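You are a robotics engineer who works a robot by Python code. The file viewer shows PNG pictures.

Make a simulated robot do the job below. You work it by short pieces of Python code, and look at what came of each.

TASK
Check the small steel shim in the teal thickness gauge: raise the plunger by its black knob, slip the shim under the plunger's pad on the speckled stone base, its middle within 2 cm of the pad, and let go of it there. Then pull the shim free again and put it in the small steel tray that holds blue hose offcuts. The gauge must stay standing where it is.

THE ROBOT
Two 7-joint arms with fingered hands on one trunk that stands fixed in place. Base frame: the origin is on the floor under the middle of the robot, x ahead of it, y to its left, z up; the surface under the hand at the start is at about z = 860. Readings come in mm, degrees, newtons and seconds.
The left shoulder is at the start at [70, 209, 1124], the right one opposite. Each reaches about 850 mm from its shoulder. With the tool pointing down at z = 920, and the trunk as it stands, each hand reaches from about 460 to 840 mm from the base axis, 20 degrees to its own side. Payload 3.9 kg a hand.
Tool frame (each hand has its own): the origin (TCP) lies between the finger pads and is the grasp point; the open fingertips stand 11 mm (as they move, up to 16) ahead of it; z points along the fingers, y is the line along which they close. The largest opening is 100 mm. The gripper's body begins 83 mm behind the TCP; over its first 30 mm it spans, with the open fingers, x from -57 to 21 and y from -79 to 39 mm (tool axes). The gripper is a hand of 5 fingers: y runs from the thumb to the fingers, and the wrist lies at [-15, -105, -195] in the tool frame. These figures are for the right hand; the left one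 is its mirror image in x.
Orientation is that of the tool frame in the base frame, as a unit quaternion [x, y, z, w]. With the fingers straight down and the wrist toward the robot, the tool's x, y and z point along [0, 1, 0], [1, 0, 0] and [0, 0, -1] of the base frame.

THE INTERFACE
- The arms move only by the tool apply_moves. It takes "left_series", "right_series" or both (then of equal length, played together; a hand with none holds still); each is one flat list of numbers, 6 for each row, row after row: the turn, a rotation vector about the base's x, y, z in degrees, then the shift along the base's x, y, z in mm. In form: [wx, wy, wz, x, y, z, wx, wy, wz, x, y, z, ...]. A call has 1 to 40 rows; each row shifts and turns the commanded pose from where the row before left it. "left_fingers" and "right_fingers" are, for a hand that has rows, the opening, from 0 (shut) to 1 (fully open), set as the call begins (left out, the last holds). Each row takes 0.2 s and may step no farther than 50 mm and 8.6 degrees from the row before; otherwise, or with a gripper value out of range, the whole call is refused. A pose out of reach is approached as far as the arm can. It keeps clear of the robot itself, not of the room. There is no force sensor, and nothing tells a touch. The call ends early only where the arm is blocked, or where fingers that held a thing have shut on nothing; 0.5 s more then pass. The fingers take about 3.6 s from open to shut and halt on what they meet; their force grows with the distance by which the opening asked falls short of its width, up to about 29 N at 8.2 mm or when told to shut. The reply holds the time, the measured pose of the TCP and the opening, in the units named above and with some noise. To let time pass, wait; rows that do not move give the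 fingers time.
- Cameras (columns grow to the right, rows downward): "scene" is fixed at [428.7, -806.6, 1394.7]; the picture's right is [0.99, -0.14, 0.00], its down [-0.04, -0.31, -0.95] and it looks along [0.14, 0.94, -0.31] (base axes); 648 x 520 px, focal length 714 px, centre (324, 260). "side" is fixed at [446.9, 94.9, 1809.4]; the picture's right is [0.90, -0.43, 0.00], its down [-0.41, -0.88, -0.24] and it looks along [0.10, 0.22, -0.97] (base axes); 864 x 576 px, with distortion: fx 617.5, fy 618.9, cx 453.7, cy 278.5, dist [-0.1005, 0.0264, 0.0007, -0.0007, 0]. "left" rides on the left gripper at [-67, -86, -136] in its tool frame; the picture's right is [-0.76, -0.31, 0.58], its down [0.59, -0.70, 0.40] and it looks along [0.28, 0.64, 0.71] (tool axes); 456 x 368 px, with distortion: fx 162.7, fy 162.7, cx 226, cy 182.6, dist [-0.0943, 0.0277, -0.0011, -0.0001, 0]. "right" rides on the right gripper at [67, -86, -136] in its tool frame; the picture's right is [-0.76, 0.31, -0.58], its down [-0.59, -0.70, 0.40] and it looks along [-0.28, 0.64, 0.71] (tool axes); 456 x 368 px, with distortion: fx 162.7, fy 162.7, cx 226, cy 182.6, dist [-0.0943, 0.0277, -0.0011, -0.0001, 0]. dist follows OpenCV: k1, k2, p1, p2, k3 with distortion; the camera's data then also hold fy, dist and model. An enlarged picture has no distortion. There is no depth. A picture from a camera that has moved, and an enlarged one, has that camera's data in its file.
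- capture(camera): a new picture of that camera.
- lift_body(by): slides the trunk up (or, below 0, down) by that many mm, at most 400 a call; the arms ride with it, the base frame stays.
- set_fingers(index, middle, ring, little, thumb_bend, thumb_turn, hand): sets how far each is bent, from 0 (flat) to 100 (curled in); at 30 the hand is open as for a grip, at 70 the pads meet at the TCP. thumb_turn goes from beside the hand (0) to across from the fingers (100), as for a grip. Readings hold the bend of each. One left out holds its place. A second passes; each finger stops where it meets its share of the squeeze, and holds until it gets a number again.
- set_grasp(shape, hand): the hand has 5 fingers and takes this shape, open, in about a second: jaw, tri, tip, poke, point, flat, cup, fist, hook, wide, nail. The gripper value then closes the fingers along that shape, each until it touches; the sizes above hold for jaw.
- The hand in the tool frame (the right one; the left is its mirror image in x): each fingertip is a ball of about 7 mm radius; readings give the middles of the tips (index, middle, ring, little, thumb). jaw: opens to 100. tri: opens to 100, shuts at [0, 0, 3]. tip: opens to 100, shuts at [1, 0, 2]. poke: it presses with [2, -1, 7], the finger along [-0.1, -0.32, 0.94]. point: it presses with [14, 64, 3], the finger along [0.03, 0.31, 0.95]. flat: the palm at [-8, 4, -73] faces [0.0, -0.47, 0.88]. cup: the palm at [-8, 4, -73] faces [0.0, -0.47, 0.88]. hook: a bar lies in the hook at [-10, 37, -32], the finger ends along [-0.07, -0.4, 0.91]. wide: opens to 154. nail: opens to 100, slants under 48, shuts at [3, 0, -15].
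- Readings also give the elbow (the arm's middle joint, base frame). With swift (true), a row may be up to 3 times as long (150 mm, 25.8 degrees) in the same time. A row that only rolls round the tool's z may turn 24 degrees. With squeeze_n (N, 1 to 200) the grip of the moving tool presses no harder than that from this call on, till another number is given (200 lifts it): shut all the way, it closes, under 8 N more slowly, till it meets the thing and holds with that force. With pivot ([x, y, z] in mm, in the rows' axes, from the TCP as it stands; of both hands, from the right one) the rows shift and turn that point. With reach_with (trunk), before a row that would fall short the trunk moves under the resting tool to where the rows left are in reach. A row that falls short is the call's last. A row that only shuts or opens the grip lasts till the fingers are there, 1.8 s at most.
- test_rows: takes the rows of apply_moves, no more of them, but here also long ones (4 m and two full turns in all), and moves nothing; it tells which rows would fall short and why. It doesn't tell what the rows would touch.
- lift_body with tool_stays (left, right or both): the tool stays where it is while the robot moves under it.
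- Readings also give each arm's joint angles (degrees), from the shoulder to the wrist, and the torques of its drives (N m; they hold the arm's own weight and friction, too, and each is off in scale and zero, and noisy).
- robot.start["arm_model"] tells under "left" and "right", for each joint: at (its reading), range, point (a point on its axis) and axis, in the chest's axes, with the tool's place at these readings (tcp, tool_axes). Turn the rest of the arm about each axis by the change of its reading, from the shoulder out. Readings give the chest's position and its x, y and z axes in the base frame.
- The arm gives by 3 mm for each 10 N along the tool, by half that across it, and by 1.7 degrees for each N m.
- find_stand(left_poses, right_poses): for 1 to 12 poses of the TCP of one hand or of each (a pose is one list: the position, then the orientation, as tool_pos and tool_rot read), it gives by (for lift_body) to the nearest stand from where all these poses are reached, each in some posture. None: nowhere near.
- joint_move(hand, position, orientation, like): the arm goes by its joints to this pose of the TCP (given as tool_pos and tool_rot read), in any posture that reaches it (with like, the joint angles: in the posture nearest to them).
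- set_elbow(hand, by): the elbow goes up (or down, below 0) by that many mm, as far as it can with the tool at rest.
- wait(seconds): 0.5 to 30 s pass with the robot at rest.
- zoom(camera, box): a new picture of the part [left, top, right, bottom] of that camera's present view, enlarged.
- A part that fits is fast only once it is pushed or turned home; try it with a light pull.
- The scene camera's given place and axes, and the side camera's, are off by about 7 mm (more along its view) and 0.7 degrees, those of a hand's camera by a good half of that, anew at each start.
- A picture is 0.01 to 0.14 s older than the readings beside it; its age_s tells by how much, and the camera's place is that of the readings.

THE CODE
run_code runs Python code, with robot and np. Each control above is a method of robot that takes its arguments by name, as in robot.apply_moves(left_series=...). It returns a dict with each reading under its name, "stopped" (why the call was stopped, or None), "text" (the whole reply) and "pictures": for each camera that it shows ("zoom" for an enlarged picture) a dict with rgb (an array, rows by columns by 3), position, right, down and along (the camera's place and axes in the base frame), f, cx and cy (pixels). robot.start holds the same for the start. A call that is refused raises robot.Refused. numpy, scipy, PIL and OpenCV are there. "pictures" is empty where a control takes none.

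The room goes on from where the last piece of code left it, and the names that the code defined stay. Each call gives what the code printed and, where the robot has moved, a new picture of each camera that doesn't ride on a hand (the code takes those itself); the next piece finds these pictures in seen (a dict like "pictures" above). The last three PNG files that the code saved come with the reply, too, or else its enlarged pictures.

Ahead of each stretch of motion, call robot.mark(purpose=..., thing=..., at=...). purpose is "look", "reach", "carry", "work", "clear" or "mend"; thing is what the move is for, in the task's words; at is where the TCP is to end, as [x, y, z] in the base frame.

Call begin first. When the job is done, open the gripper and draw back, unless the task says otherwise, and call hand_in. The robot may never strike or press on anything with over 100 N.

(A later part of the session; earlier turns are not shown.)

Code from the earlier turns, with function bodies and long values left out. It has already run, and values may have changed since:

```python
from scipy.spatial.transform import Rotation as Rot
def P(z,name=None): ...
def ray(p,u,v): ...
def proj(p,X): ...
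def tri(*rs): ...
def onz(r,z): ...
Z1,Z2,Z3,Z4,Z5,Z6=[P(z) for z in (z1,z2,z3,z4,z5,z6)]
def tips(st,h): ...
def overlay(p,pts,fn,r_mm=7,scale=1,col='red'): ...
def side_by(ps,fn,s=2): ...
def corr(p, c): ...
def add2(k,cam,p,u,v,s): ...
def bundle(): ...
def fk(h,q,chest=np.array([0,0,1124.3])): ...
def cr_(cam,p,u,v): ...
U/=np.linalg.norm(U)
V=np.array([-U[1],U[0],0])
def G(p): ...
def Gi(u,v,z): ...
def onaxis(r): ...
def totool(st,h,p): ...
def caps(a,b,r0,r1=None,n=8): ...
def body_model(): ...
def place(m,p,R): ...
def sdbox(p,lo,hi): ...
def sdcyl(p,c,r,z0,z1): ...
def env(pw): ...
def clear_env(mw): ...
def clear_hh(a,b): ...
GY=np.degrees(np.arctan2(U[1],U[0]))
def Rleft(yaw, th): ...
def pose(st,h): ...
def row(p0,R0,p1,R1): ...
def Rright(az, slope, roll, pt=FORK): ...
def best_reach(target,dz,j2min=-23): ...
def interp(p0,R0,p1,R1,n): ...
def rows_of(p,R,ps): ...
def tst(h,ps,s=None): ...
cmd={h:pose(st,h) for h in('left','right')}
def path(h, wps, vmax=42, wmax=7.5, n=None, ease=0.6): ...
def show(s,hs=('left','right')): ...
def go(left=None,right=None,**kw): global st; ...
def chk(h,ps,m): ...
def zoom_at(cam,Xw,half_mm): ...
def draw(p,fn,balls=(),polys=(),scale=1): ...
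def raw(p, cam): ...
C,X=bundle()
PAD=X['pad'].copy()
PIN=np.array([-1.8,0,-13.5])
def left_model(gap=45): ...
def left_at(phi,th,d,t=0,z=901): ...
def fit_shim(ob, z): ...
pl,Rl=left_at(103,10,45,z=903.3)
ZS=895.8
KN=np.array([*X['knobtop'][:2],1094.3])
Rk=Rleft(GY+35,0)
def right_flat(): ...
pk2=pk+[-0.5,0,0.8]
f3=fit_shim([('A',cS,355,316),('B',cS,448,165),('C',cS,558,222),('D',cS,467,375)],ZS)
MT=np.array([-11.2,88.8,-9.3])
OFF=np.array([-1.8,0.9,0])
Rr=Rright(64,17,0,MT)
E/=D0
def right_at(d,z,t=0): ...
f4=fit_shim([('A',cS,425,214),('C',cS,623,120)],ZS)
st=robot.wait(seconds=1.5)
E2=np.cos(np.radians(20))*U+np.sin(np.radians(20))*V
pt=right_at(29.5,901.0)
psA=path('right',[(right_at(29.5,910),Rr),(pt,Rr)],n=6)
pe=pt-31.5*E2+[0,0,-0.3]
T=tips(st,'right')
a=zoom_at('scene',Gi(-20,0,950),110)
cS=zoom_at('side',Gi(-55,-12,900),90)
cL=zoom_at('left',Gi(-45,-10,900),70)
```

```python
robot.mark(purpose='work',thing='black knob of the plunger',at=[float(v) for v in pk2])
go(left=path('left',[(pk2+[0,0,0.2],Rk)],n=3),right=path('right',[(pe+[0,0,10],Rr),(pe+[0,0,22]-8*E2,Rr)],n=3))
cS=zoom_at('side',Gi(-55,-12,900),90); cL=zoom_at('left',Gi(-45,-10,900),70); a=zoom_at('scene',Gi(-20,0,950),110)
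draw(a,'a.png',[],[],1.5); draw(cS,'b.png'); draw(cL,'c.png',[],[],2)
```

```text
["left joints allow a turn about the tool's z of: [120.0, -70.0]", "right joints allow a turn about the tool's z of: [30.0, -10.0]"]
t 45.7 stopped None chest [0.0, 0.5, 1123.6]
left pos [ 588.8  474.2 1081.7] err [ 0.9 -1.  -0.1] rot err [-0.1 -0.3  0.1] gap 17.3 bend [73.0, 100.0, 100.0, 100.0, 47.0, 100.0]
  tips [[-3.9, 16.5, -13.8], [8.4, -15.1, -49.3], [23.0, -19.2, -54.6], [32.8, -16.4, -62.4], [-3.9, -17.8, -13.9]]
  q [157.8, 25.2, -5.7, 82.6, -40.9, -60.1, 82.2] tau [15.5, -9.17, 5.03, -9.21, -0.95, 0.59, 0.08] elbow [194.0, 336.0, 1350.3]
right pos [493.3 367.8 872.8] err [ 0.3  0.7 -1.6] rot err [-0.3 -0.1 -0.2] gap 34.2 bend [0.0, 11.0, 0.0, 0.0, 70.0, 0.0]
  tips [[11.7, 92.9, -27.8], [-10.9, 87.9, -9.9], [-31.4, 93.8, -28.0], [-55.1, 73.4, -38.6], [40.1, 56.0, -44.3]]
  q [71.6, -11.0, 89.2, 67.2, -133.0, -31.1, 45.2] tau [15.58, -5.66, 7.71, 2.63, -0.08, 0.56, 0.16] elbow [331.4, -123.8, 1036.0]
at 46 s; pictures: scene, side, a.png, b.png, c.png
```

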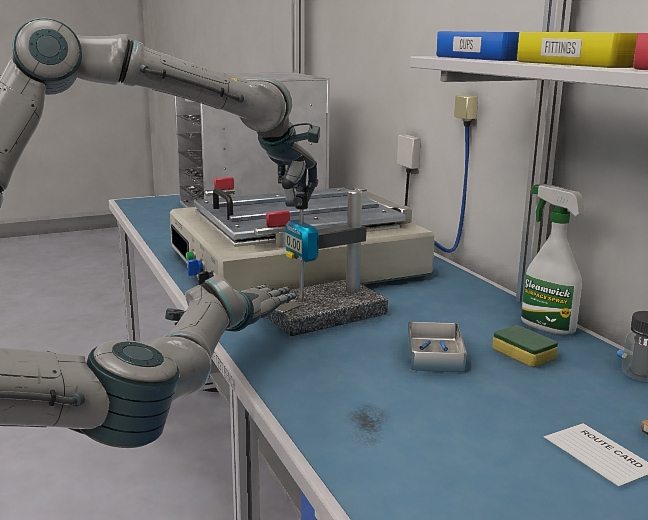

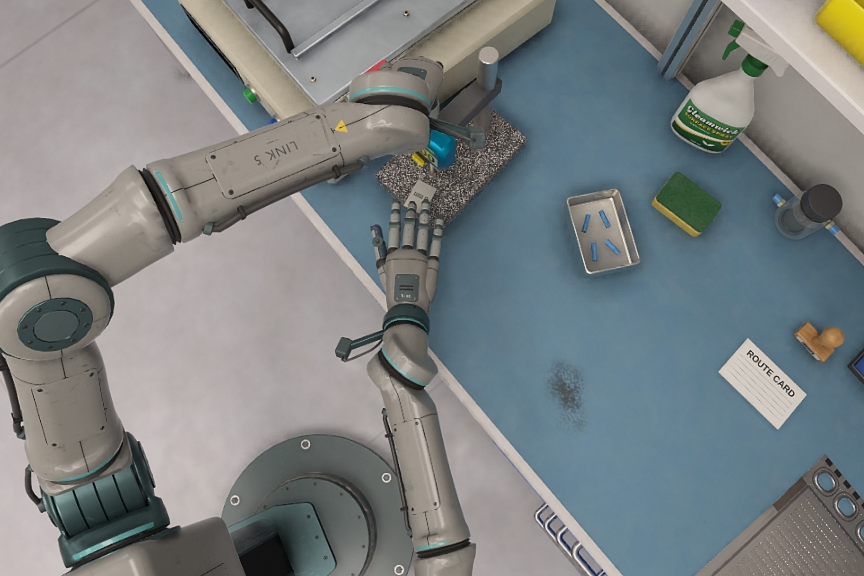

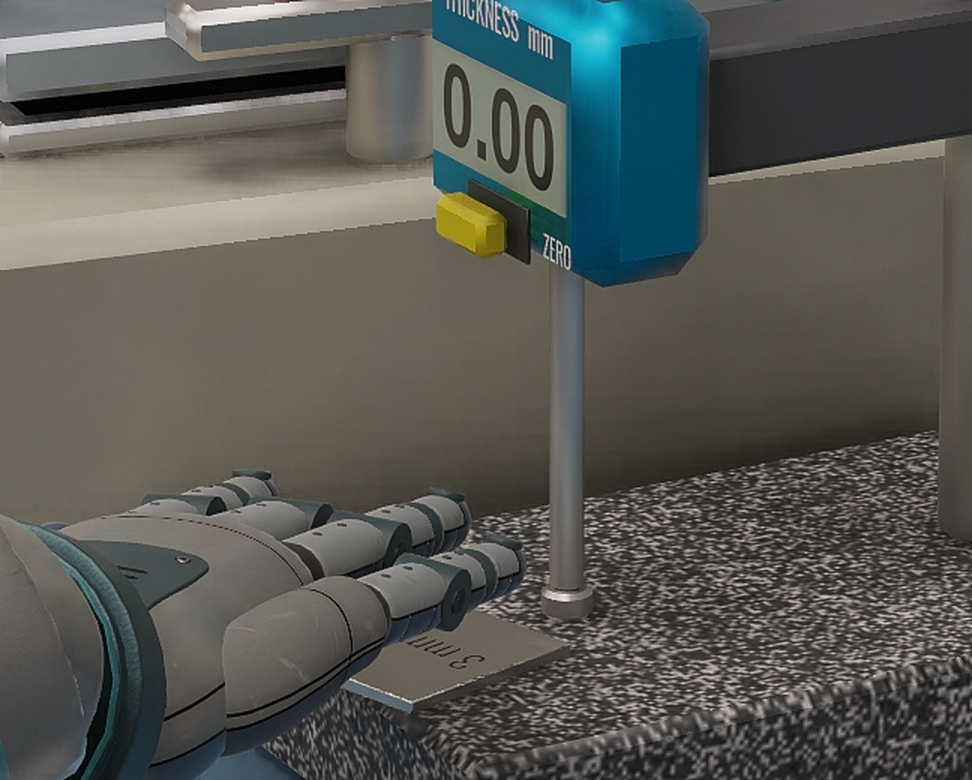

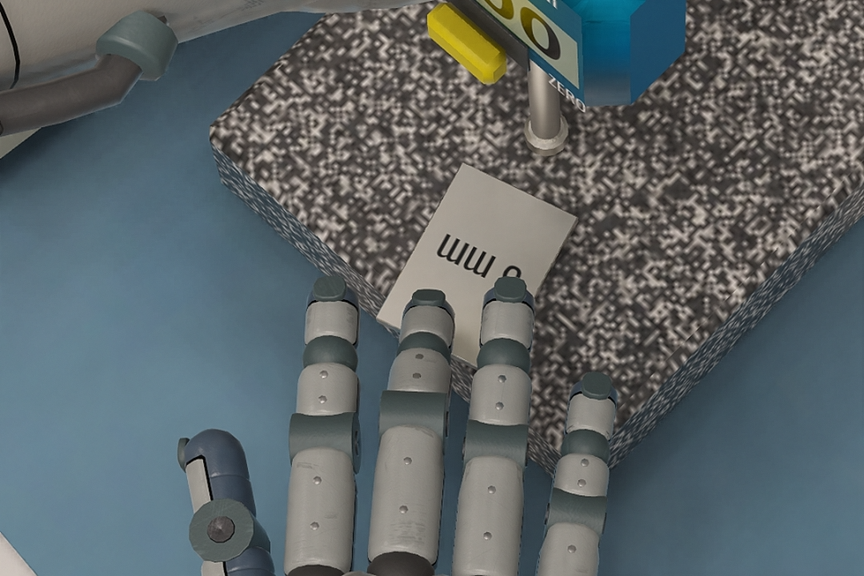

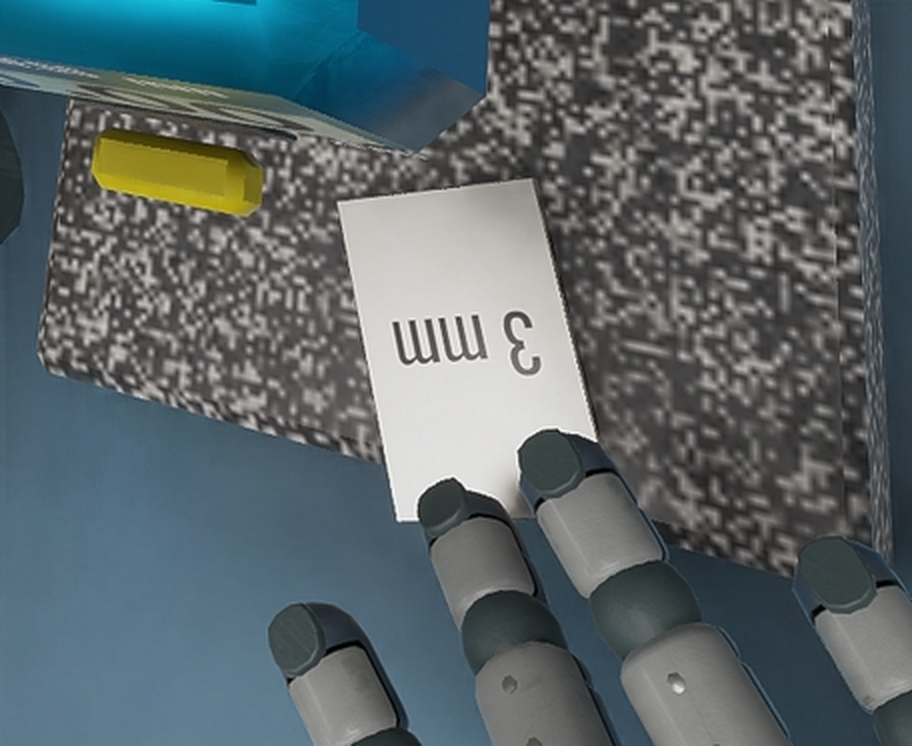

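```python
g1=fit_shim([('A',cS,376,318),('B',cS,463,163),('C',cS,577,217)],ZS)
g2=fit_shim([('A',cL,397/2,521/2),('B',cL,337/2,201/2),('C',cL,531/2,179/2)],ZS)
g3=fit_shim([('D',a,412/1.5,703/1.5),('C',a,572/1.5,644/1.5)],ZS)
for g in(g1,g2,g3): print(G(g[0]),g[1]-GY,g[2])
# the earlier set-down: side camera saw the shim at f3 with the TCP at [553.5,447.9]
print('pinch minus shim centre at set-down',G(np.array([553.5,447.9,891.5])+Rl@PIN)-G(f3[0]))
cs=(g1[0]+g2[0])/2; ys=(g1[1]+g2[1])/2; es=np.array([np.cos(np.radians(ys)),np.sin(np.radians(ys)),0])
for th in(10,11,12,13):
    Rq=Rleft(ys+90,th); q=cs+2*es; q[2]=903
    print(th,G(q),{k:v for k,v in clear_env(place(left_model(),q-Rq@PIN,Rq)).items() if v[0]<25})
Rq=Rleft(ys+90,12); q=cs+2*es; q[2]=901; pq=q-Rq@PIN
psL=[cmd['left']]*3+path('left',[(pk2+[0,0,30],Rk),(Gi(-35,0,1122),Rk),(Gi(-100,-5,1075),Rleft(GY+50,2)),(pq+[0,0,80]-55*U,Rleft(GY+92,9)),(pq+[0,0,30]-6*U,Rq),(pq+[0,0,17],Rq)],n=17)
Rpark=Rright(48,18,0,MT); ppark=np.array([530,90,975.])-Rpark@MT
psR=path('right',[(cmd['right'][0]+[-25,-70,35],Rr),(ppark,Rpark)],n=12,ease=.8); psR+= [psR[-1]]*(len(psL)-len(psR))
chk('left',psL+[(pq,Rq)],left_model()); chk('right',psR,right_flat())
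print([clear_hh(place(left_model(),*l),place(right_flat(),*r))[0] for l,r in zip(psL,psR)])
print('right low',min((s[:,2]-s[:,3]).min() for r in psR for s in place(right_flat(),*r).values()))
print(robot.test_rows(left_series=rows_of(*cmd['left'],psL),right_series=rows_of(*cmd['right'],psR))['text'].split('\n')[0])
for h,ps in(('left',psL),('right',psR)):
    r=np.array(rows_of(*cmd[h],ps)).reshape(-1,6); print(np.linalg.norm(r[:,:3],axis=1),np.linalg.norm(r[:,3:],axis=1))
print('knob clr',[round(float(min((sdcyl(np.c_[(s[:,:3]-PAD)@U,(s[:,:3]-PAD)@V,s[:,2]],(0,0),12,1048,1103)-s[:,3]).min() for s in place(left_model(),*l).values())),1) for l in psL])
TC=np.mean([X['tray'+k] for k in('FL','FR','NL','NR')],0); tl=X['trayFL']-X['trayNL']+X['trayFR']-X['trayNR']; print(TC,np.degrees(np.arctan2(tl[1],tl[0])))
for yw in(0,20,40,60,77,90):
    Rt=Rleft(yw,12); ptt=np.array([TC[0],TC[1],875])-Rt@PIN
    print(yw,round(np.linalg.norm(ptt+Rt@[15,-105,-195]-[70,209,1124])),robot.test_rows(left_series=rows_of(*cmd['left'],[psL[10],psL[15],(pq,Rq),(pq+[0,-60,50],Rq),(ptt+[0,0,70],Rt),(ptt,Rt)]))['text'].split('\n')[0][:260])
```

```text
[-41.4 -12.8 895.8] 15.76343445762122 0.07
[-42.2 -12.2 895.8] 15.48748983221778 0.08
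[-41.7 -14.9 895.8] 15.050764708222385 0.03
pinch minus shim centre at set-down [ 1.2 -1.4  9.3]
10 [-39.9 -12.  903. ] {'head': (9.3, 'palm'), 'btn': (5.3, 'palm')}
11 [-39.9 -12.  903. ] {'head': (10.9, 'palm'), 'btn': (6.7, 'palm')}
12 [-39.9 -12.  903. ] {'head': (12.5, 'palm'), 'btn': (8.1, 'palm')}
13 [-39.9 -12.  903. ] {'head': (14.2, 'palm'), 'btn': (9.5, 'palm')}
21 rows; {'head': (12.3, 'thumb'), 'btn': (8.0, 'palm'), 'arm': (52.3, 'palm')} every row is in reach
20 rows; {'head': (56.4, 'rl')} every row is in reach
[149.1, 147.3, 148.0, 166.6, 190.4, 203.7, 209.8, 218.7, 233.0, 247.8, 259.5, 251.0, 236.0, 222.6, 211.3, 202.6, 197.1, 195.5, 195.5, 195.1]
right low 919.9855527016468
every row is in reach
[0.  0.  0.  0.  0.  1.  4.2 5.4 5.8 6.1 6.3 6.4 6.3 6.1 5.8 5.4 4.8 4.2 2.9 1. ] [ 0.   0.   0.  13.7 18.6 22.3 26.9 26.5 19.7 17.3 16.6 16.3 16.1 16.2 16.3 16.7 18.2 21.4 18.9 13.7]
[0.1 0.4 0.8 1.3 1.7 2.  2.1 2.1 2.  1.7 1.2 0.7 0.  0.  0.  0.  0.  0.  0.  0. ] [10.8 20.  27.4 33.  36.7 38.5 38.5 36.7 33.  27.4 20.  10.8  0.   0.   0.   0.   0.   0.   0.   0. ]
knob clr [2.8, 2.8, 2.8, 11.1, 18.6, 21.4, 22.7, 36.0, 41.3, 49.1, 56.8, 62.7, 67.0, 68.4, 67.9, 64.3, 57.4, 48.5, 45.5, 47.7]
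[798.4 275.3 891.4] 76.54463416185192
0 639 left hand would fall short: row 5, 6 (row 5: the arm is stretched; short by 5.0 mm and 2.0 degrees; no clear posture reaches the last pose from here; it does with the tool turned by [21.0, -21.0, 4.0] degrees about the base axes; with reach_with the robot look
20 621 every row is in reach
40 619 every row is in reach
60 633 left hand would fall short: row 5, 6 (row 5: the arm is stretched; short by 3.0 mm and 1.0 degrees; no clear posture reaches the last pose from here; it does with the tool turned by [7.0, -29.0, 4.0] degrees about the base axes; with reach_with the robot looks
77 657 left hand would fall short: row 5, 6 (row 5: the arm is stretched; short by 39.0 mm and 7.0 degrees; no clear posture reaches the last pose from here; it does with the tool turned by [-7.0, -29.0, 0.0] degrees about the base axes; with reach_with the robot loo
90 679 left hand would fall short: row 5, 6 (row 5: the arm is stretched; short by 69.0 mm and 10.0 degrees; no clear posture reaches the last pose from here; with reach_with the robot looks for a place from which the rows are in reach)
at 46 s; pictures: scene, side
```

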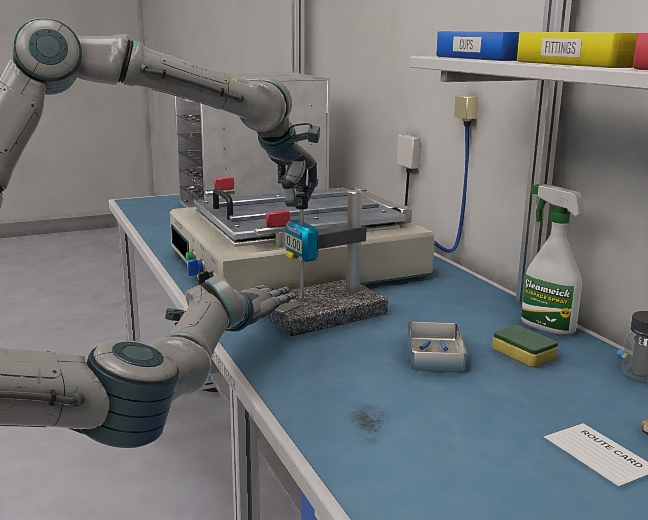

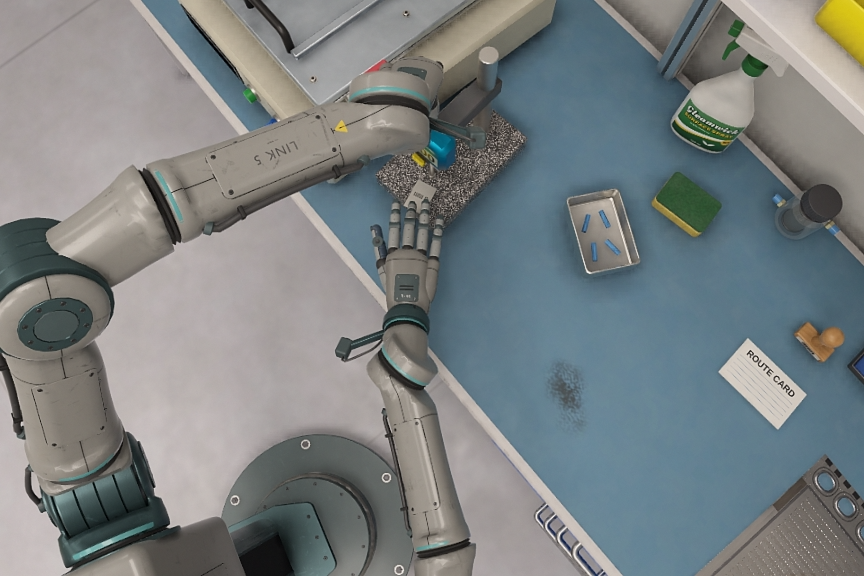

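```python
robot.mark(purpose='reach',thing='small steel shim',at=[float(v) for v in pq])
go(left=psL,right=psR,left_fingers=0.44)
cc=Gi(-40,-12,897)
ha=zoom_at('scene',cc+[0,0,20],80); hb=zoom_at('left',cc,70); hs=zoom_at('side',Gi(-30,0,990),70)
T=tips(st,'left')
draw(ha,'a.png',T[[0,4]],[],1.5);draw(hb,'b.png',T[[0,4]],[],2);draw(hs,'c.png')
```

```text
["left joints allow a turn about the tool's z of: [60.0, -30.0]", "right joints allow a turn about the tool's z of: [90.0, -20.0]"]
t 50.8 stopped None chest [0.8, 0.0, 1124.1]
left pos [558.8 447.4 902.6] err [ 0.5 -1.2 -1.8] rot err [0.2 0.1 0.1] gap 43.7 bend [61.0, 92.0, 94.0, 96.0, 43.0, 100.0]
  tips [[-0.8, 28.5, -13.3], [7.9, -11.8, -33.5], [23.0, -16.9, -41.1], [33.6, -15.9, -49.1], [-2.1, -28.8, -12.6]]
  q [126.3, 0.3, -20.0, 77.0, -6.2, -71.4, 153.4] tau [19.89, -3.86, -1.18, -7.02, -0.71, -0.42, -0.04] elbow [319.5, 220.3, 1270.0]
right pos [472.   43.4 926.9] err [ 1.6  1.7 -1.1] rot err [ 0.2 -0.  -0.1] gap 34.2 bend [0.0, 10.0, 0.0, 0.0, 70.0, 0.0]
  tips [[11.7, 92.9, -27.8], [-11.5, 88.3, -9.7], [-31.4, 93.8, -28.0], [-55.1, 73.4, -38.6], [40.1, 56.0, -44.3]]
  q [68.4, 52.8, 98.4, 130.7, -136.0, -47.3, 61.8] tau [11.95, -0.24, 7.73, 1.86, -0.4, 0.43, 0.11] elbow [255.5, -419.0, 1054.8]
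at 51 s; pictures: scene, side, a.png, b.png, c.png
```

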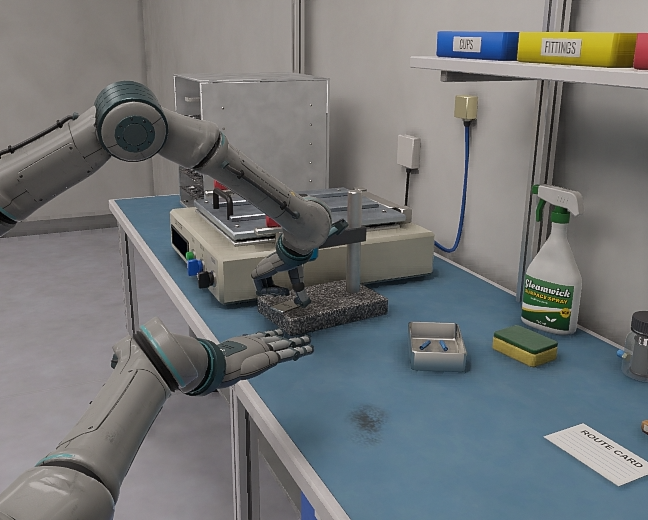

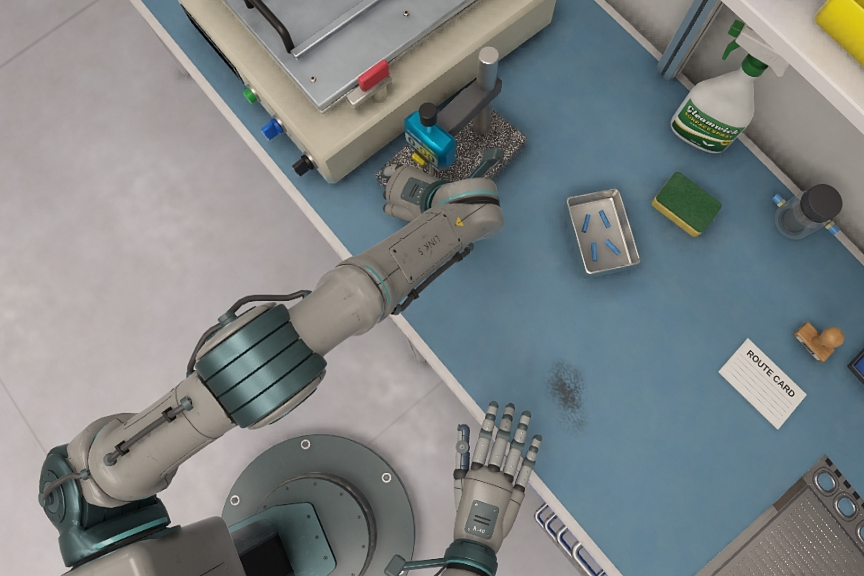

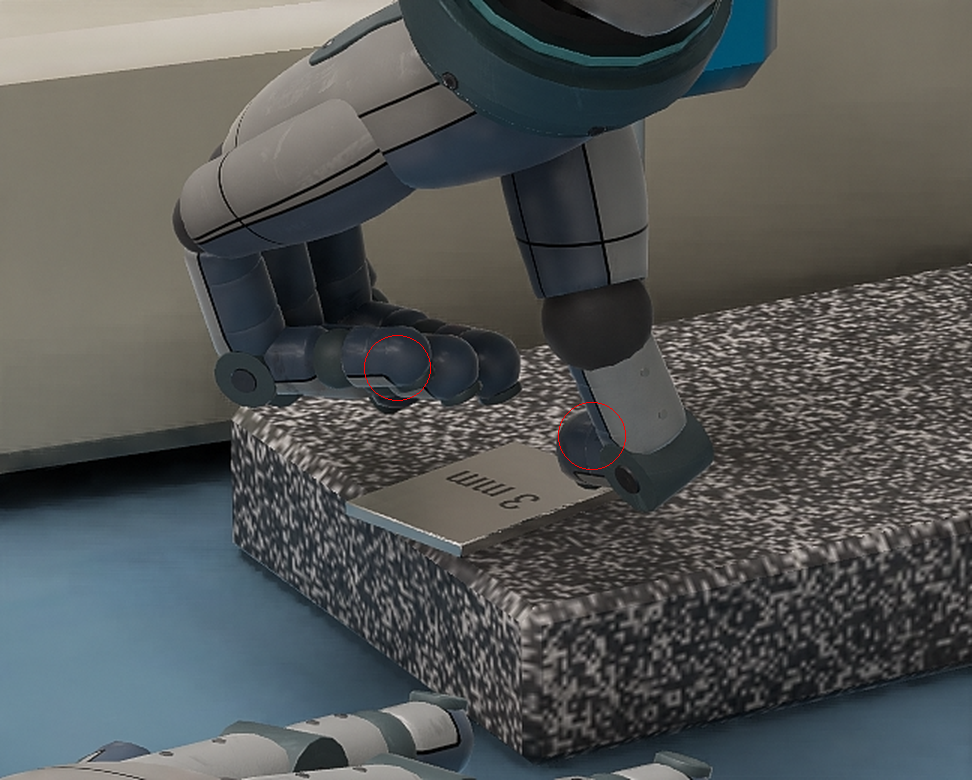

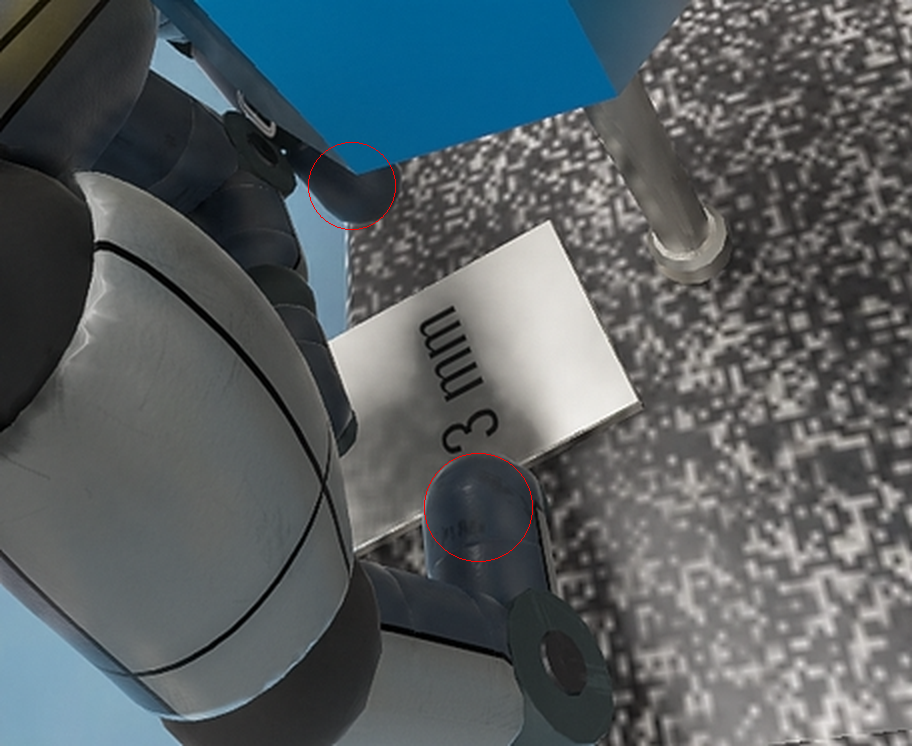

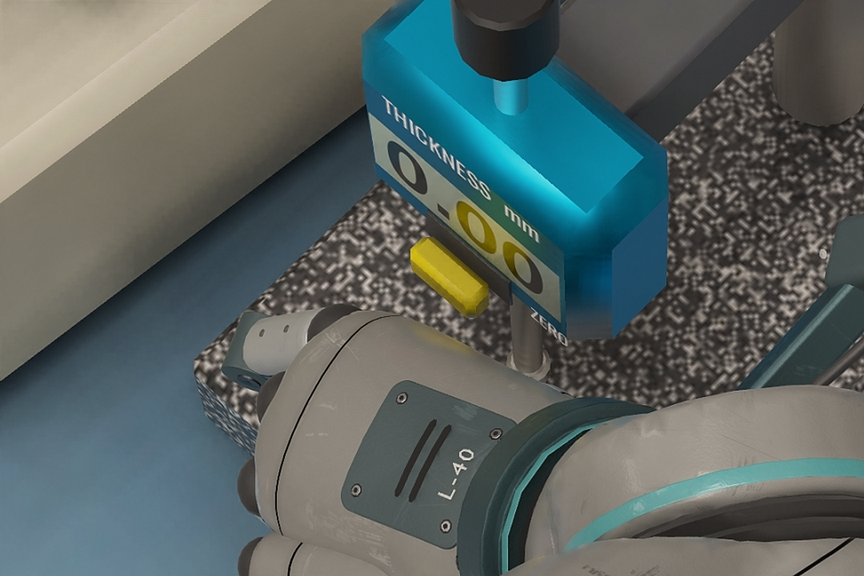

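```python
g4=fit_shim([('B',hb,550/2,220/2),('C',hb,641/2,403/2)],ZS); print(G(g4[0]),g4[1]-GY)
pm,Rm_=pose(st,'left'); dlt=pm+Rm_@PIN-g4[0]; ny=np.cross([0,0,1],es); print('pinch-centre along,across',dlt@es,dlt@ny)
tgt=cmd['left'][0]+(2.0-dlt@es)*es+(-0.5-dlt@ny)*ny; tgt[2]=888.3
print(tgt-pq)
assert np.linalg.norm((tgt-pq)[:2])<3
ps=path('left',[(tgt+[0,0,6],Rq),(tgt,Rq)],n=3); chk('left',ps,left_model())
robot.mark(purpose='reach',thing='small steel shim',at=[float(v) for v in tgt])
go(left=ps)
pm,Rm_=pose(st,'left'); dlt=pm+Rm_@PIN-g4[0]; print('pinch-centre along,across',dlt@es,dlt@ny)
if pm[2]-tgt[2]>0.5 and 0.5<dlt@es<3.5:
    go(left=[cmd['left']],left_fingers=0.0,squeeze_n=7)
ha=zoom_at('scene',cc+[0,0,20],80); hb=zoom_at('left',cc,70)
draw(ha,'a.png',[],[],1.5);draw(hb,'b.png',[],[],2)
```

```text
[-41.  -13.8 895.8] 15.884286098105388
pinch-centre along,across 1.2200588830238883 0.14324388388649945
[ 1.  -0.   0.9]
3 rows; {'head': (11.7, 'palm'), 'btn': (7.3, 'palm'), 'arm': (52.0, 'palm')} every row is in reach
["left joints allow a turn about the tool's z of: [60.0, -30.0]"]
t 51.9 stopped None chest [0.5, -0.3, 1124.2]
left pos [561.5 448.7 889.4] err [2.2 0.1 1.1] rot err [0.3 0.1 0.1] gap 43.8 bend [61.0, 92.0, 94.0, 96.0, 43.0, 100.0]
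  tips [[-0.8, 28.5, -13.3], [7.9, -11.8, -33.5], [23.0, -16.9, -41.1], [33.6, -15.9, -49.1], [-2.1, -28.8, -12.6]]
  q [124.3, 0.4, -20.0, 75.9, -6.2, -70.4, 153.6] tau [18.93, -2.34, -0.7, -6.29, -0.63, -0.3, -0.05] elbow [323.1, 220.2, 1263.4]
pinch-centre along,across 4.139596129614879 -0.5189674621293996
at 52 s; pictures: scene, side, a.png, b.png
```

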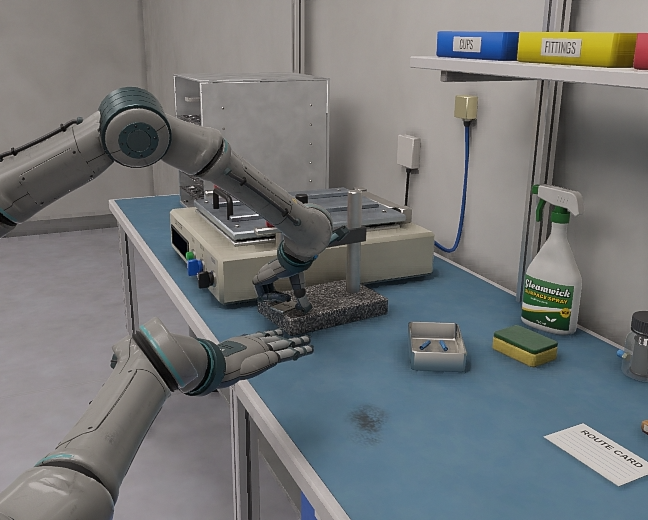

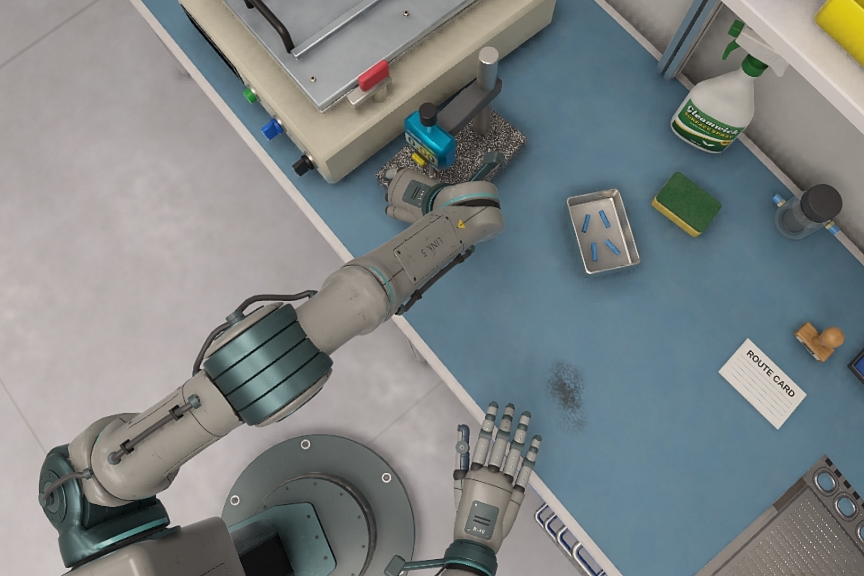

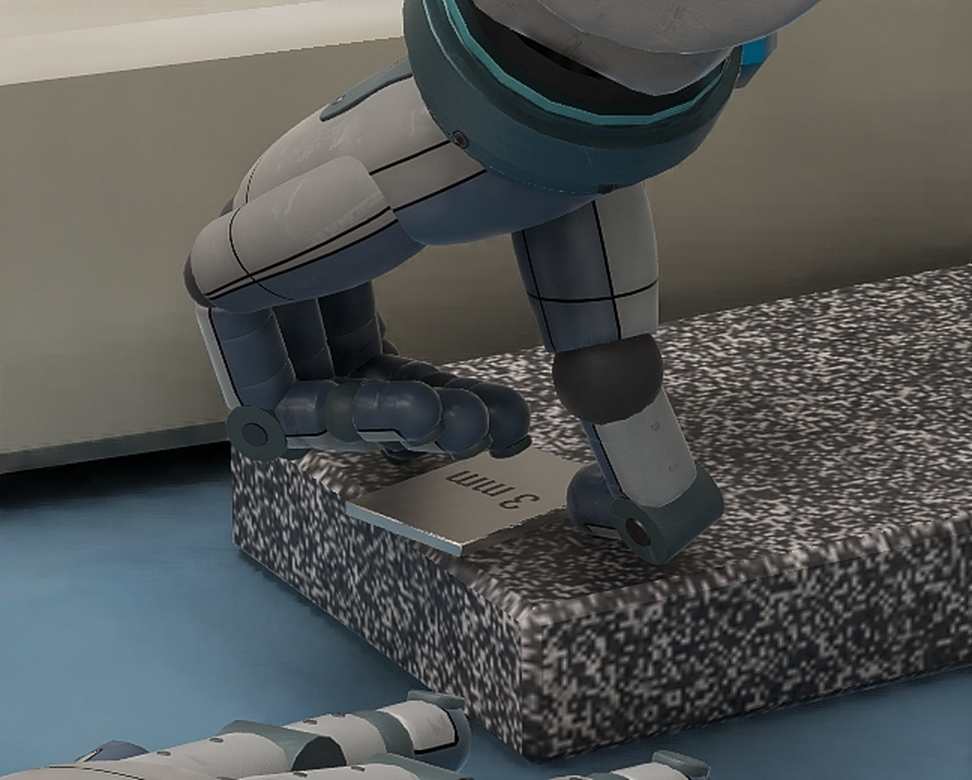

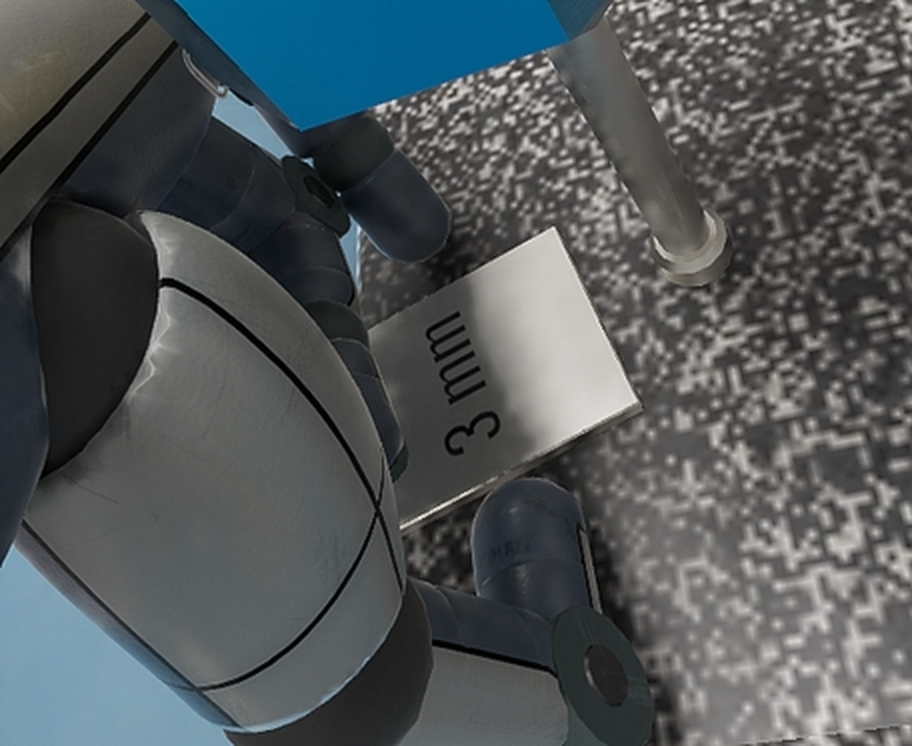

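```python
p,R=cmd['left']; p=p-2.1*es+[0,0,-0.8]
go(left=[(p,R)]*6,left_fingers=0.0,squeeze_n=7)
pm,Rm_=pose(st,'left'); dlt=pm+Rm_@PIN-g4[0]; print('pinch-centre along,across',dlt@es,dlt@ny)
if 22<st['left_finger_gap']<32 and 0<dlt@es<3.5:
    robot.mark(purpose='carry',thing='small steel shim',at=[792.,273.,866.])
    go(left=[(p+[0,0,7*i]-(i-1)*1.5*U,R) for i in range(1,4)])
ha=zoom_at('scene',cc+[0,0,30],80); hb=zoom_at('left',cc+[0,0,18],60); hc=zoom_at('right',cc+[0,0,40],90)
draw(ha,'a.png',[],[],1.5);draw(hb,'b.png',[],[],2);draw(hc,'c.png',[],[],2)
```

```text
["left joints allow a turn about the tool's z of: [60.0, -30.0]"]
t 53.6 stopped None chest [0.6, -0.3, 1124.1]
left pos [559.4 447.8 889.5] err [1.8 0.5 2. ] rot err [0.3 0.2 0.1] gap 27.2 bend [71.0, 98.0, 99.0, 100.0, 47.0, 100.0]
  tips [[-3.0, 19.7, -14.3], [7.7, -15.7, -43.6], [23.0, -19.4, -50.3], [32.2, -17.8, -57.7], [-1.0, -23.2, -15.0]]
  q [124.5, 0.1, -20.0, 76.7, -6.3, -70.0, 153.7] tau [19.01, -3.02, -0.83, -6.56, -0.6, -0.23, -0.02] elbow [324.0, 217.2, 1261.6]
pinch-centre along,across 1.9559469495975257 0.054792661123803765
["left joints allow a turn about the tool's z of: [60.0, -30.0]"]
t 54.6 stopped None chest [0.9, 0.1, 1124.1]
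left pos [556.4 445.8 909.7] err [ 1.6 -0.3  1.2] rot err [0.2 0.1 0.1] gap 26.6 bend [71.0, 98.0, 99.0, 100.0, 47.0, 100.0]
  tips [[-1.4, 20.2, -13.7], [8.2, -14.7, -43.4], [23.0, -19.4, -50.3], [31.2, -17.0, -57.2], [-2.2, -22.3, -14.7]]
  q [127.5, -0.5, -20.4, 78.3, -5.6, -71.3, 152.9] tau [20.08, -3.65, -1.56, -7.33, -0.85, -0.28, 0.0] elbow [315.0, 213.7, 1278.8]
at 55 s; pictures: scene, side, a.png, b.png, c.png
```

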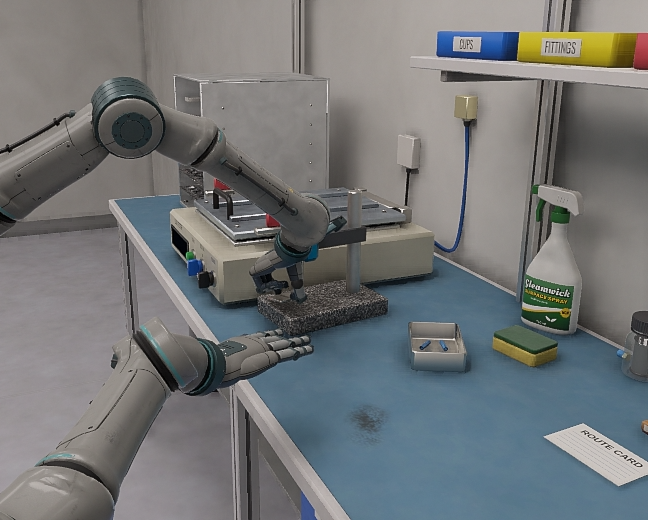

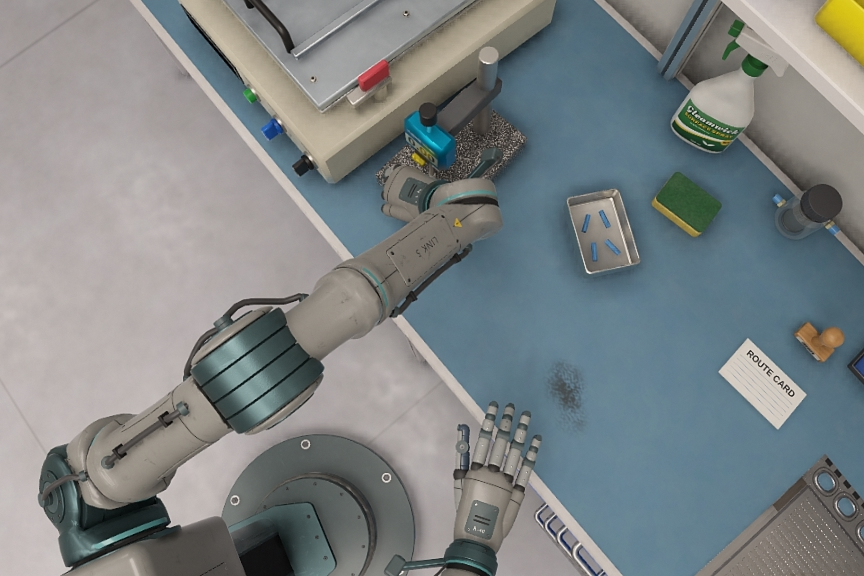

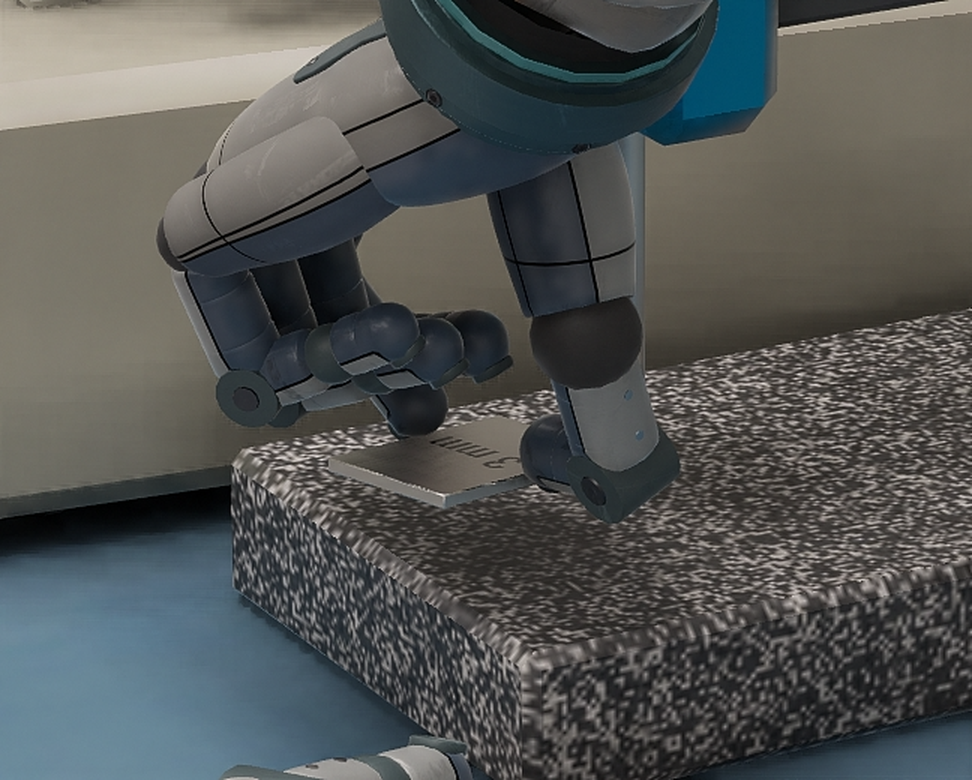

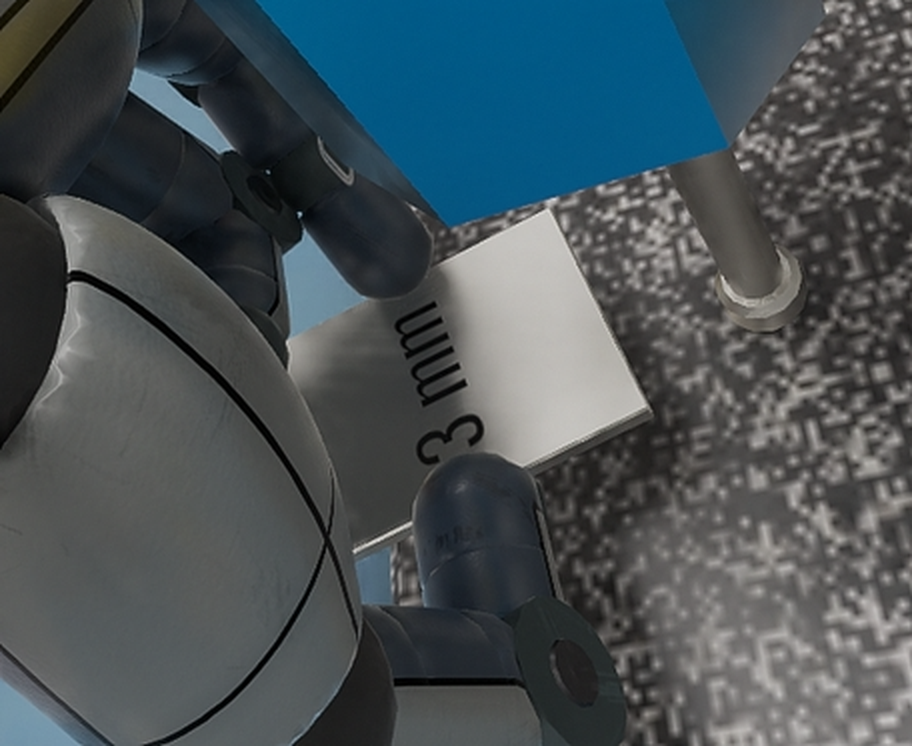

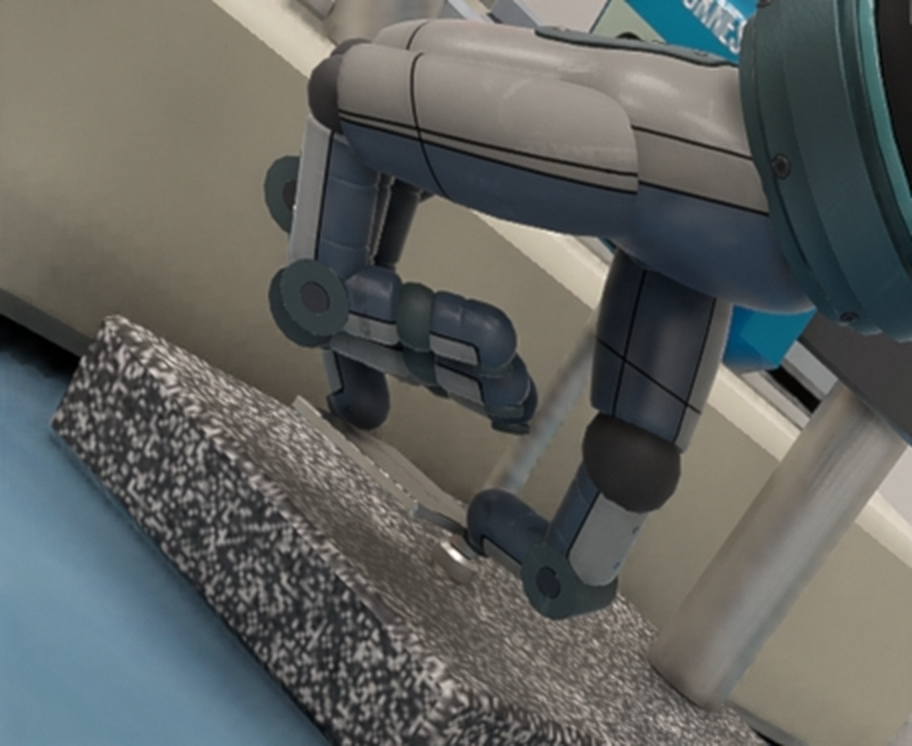

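```python
for n,(p1,p2) in dict(lPIPout=((244,400),(313,295)),tIPx=((593,492),(548,582)),tMCP=((586,342),(632,463)),itip=((418,410),(362,400)),ttip=((555,450),(497,517)),ltip=((389,334),(484,340)),shimD=((445,497),(417,505)),shimA=((329,459),(300,396))).items():
    q,e=tri(ray(ha,p1[0]/1.5,p1[1]/1.5),ray(hc,p2[0]/2,p2[1]/2)); print(n,totool(st,'left',q),e)
TC=np.mean([X['tray'+k] for k in('FL','FR','NL','NR')],0); TL=tl/np.linalg.norm(tl); TL[2]=0; TS=np.array([TL[1],-TL[0],0])
def Tr(p): d=np.array(p)-TC; return np.array([d@TS,d@TL,p[2]])
print('offcut z',Tr(tri(cr_('scene',Z5,358,284),cr_('side',Z6,447,275))[0]),Tr(tri(cr_('scene',Z5,216,277),cr_('side',Z6,315,299))[0]))
cuts=[]
for a_,b_ in[((340,211),(315,299)),((404,192),(447,275)),((366,357),(375,449)),((434,347),(503,414))]:
    A_,B_=onz(cr_('side',Z6,*a_),863.5),onz(cr_('side',Z6,*b_),863.5); cuts.append((A_,B_)); print(Tr(A_),Tr(B_))
for n,uv in dict(Lout=(272,318),Lin=(281,316),Rout=(563,270),Rin=(553,272),Fout=(362,95),Fin=(364,103),Nout=(470,494),Nin=(468,484)).items(): print(n,Tr(onz(cr_('side',Z6,*uv),891.5)))
```

```text
lPIPout [ 51.   10.2 -40.4] [0.9, 0.9]
tIPx [  8.1 -42.4 -11.4] [0.9, 0.9]
tMCP [  5.1 -44.8 -46.3] [0.8, 0.8]
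itip [-2.2 21.  -7.6] [0.8, 0.8]
ttip [ -3.  -19.8  -9.4] [0.6, 0.6]
ltip [ 30.6 -14.8 -52.2] [1.2, 1.2]
shimD [ 23.6 -14.1  -9.7] [1.2, 1.2]
shimA [25.1 19.4 -9.8] [1.1, 1.1]
offcut z [ 19.1  10.8 864.4] [-23.7  11.4 864.5]
[ -8.5  38.5 863.5] [-23.6  11.7 863.5]
[ 13.1  40.7 863.5] [ 19.3  11.  863.5]
[-12.7 -10.1 863.5] [-17.6 -39.7 863.5]
[  9.1 -11.2 863.5] [ 24.6 -36.7 863.5]
Lout [-46.2   0.6 891.5]
Lin [-43.3   0.6 891.5]
Rout [ 45.3  -2.3 891.5]
Rin [ 42.1  -2.3 891.5]
Fout [ -0.6  65.6 891.5]
Fin [ -0.7  62.9 891.5]
Nout [ -1.4 -65.4 891.5]
Nin [ -1.2 -62.3 891.5]
at 55 s; pictures: none, as the robot has not moved
```

```python
def fine_model(gap=35):
    m=body_model(); h=gap/2+7.5; o=(gap-27)/2
    m['index']=caps((-11,29,-77.6),(-7,43+o*.5,-42),8.5,8.5,6)+caps((-11,43+o*.5,-42),(-3,43+o*.5,-42),9,9,3)+caps((-7,43+o*.5,-42),(-2,h,-12),8,7.5,8)
    m['thumb']=caps((-4,-24,-90),(0,-45-o*.5,-51),14,12,5)+caps((0,-45-o*.5,-51),(-1,-43-o,-18),9,9,5)+caps((-7,-43-o,-18),(5,-43-o,-18),9.5,9.5,4)+caps((-1,-43-o,-18),(-2,-h,-12),8,8,4)
    m['curled']=caps((10,33,-76),(10,29,-34),8.5,9,6)+caps((6,29,-34),(14,29,-34),9,9,3)+caps((10,29,-34),(9,-12,-32),8,8,6)+caps((30,28,-77),(28,21,-36),8.5,9,6)+caps((24,21,-36),(32,21,-36),9,9,3)+caps((28,21,-36),(24,-17,-41),8,8,6)+caps((49,18,-79),(43,12,-45),8.5,9,6)+caps((39,13,-45),(47,11,-45),9,9,3)+caps((43,12,-45),(33,-16,-49),8,8,6)
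    return m
def tray_sd(pw):
    g=np.c_[(pw-TC)@TS+0.5,(pw-TC)@TL,pw[:,2]]
    return np.min([sdbox(g,(-46,-66,858),(-42.5,66,892.3)),sdbox(g,(42.5,-66,858),(46,66,892.3)),sdbox(g,(-46,-66,858),(46,-62.3,892.3)),sdbox(g,(-46,62.5,858),(46,66,892.3))],0)
def cut_sd(pw):
    o=[pw[:,2]-860.3]
    for A_,B_ in cuts:
        A_=A_+[0,0,.8];B_=B_+[0,0,.8]; t=np.clip((pw-A_)@(B_-A_)/((B_-A_)@(B_-A_)),0,1); o.append(np.linalg.norm(pw-A_-t[:,None]*(B_-A_),axis=1)-4)
    return np.min(o,0)
SC=np.array([-1.5,0,-3.8])  # shim bottom centre in tool
def tray_pose(s,l,z,yw,th,pi):
    R=Rleft(yw,th); yv=R[:,1]; axp=np.cross(yv,[0,0,1]); R=Rot.from_rotvec(axp*np.radians(pi)).as_matrix()@R
    c_=TC+s*TS+l*TL; c_[2]=z; return c_-R@SC,R
FM=np.vstack([np.array(v) for v in fine_model().values()]); res=[]
for pi in(0,4,8):
  best=[]
  for th in(8,12,15):
    for yw in range(25,70,5):
      for s in range(-6,16,2):
        for l in range(-14,16,2):
            p,R=tray_pose(s,l,869.5+17*np.sin(np.radians(pi)),yw,th,pi); wd=np.linalg.norm(p+R@[15,-105.2,-194.9]-[70.5,209,1124])
            if wd>620: continue
            w=FM[:,:3]@R.T+p; c1=(tray_sd(w)-FM[:,3]).min(); c2=(cut_sd(w)-FM[:,3]).min()
            best.append((round(c1,1),round(c2,1),pi,th,yw,s,l,round(wd)))
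  best.sort(reverse=True); print(*[tuple(float(v) for v in b) for b in best[:7]],sep='\n')
```

```text
(5.1, 2.8, 0.0, 15.0, 40.0, 10.0, -4.0, 620.0)
(5.1, 2.7, 0.0, 15.0, 40.0, 10.0, -6.0, 619.0)
(5.1, 2.5, 0.0, 15.0, 40.0, 10.0, -8.0, 619.0)
(4.1, 2.4, 0.0, 15.0, 40.0, 10.0, -10.0, 618.0)
(3.6, 1.8, 0.0, 12.0, 40.0, 6.0, -10.0, 620.0)
(3.4, 2.8, 0.0, 12.0, 35.0, 8.0, -12.0, 620.0)
(3.2, 2.4, 0.0, 15.0, 40.0, 8.0, 2.0, 620.0)
(6.7, 3.0, 4.0, 12.0, 40.0, 10.0, -6.0, 616.0)
(6.7, 2.9, 4.0, 12.0, 40.0, 10.0, -4.0, 616.0)
(6.7, 2.8, 4.0, 12.0, 40.0, 10.0, -2.0, 617.0)
(6.7, 2.7, 4.0, 12.0, 40.0, 10.0, 0.0, 617.0)
(6.7, 2.6, 4.0, 12.0, 40.0, 10.0, 2.0, 618.0)
(6.7, 2.5, 4.0, 12.0, 40.0, 10.0, 4.0, 618.0)
(6.7, 2.4, 4.0, 12.0, 40.0, 10.0, 8.0, 619.0)
(8.0, 1.7, 8.0, 8.0, 45.0, 8.0, 4.0, 620.0)
(8.0, 1.6, 8.0, 8.0, 45.0, 8.0, 2.0, 619.0)
(8.0, 1.5, 8.0, 8.0, 45.0, 8.0, 0.0, 619.0)
(7.6, 1.6, 8.0, 8.0, 45.0, 8.0, -2.0, 618.0)
(7.4, 1.9, 8.0, 8.0, 40.0, 10.0, -4.0, 615.0)
(7.4, 1.8, 8.0, 8.0, 40.0, 10.0, 0.0, 616.0)
(7.4, 1.8, 8.0, 8.0, 40.0, 10.0, -2.0, 615.0)
at 55 s; pictures: none, as the robot has not moved
```

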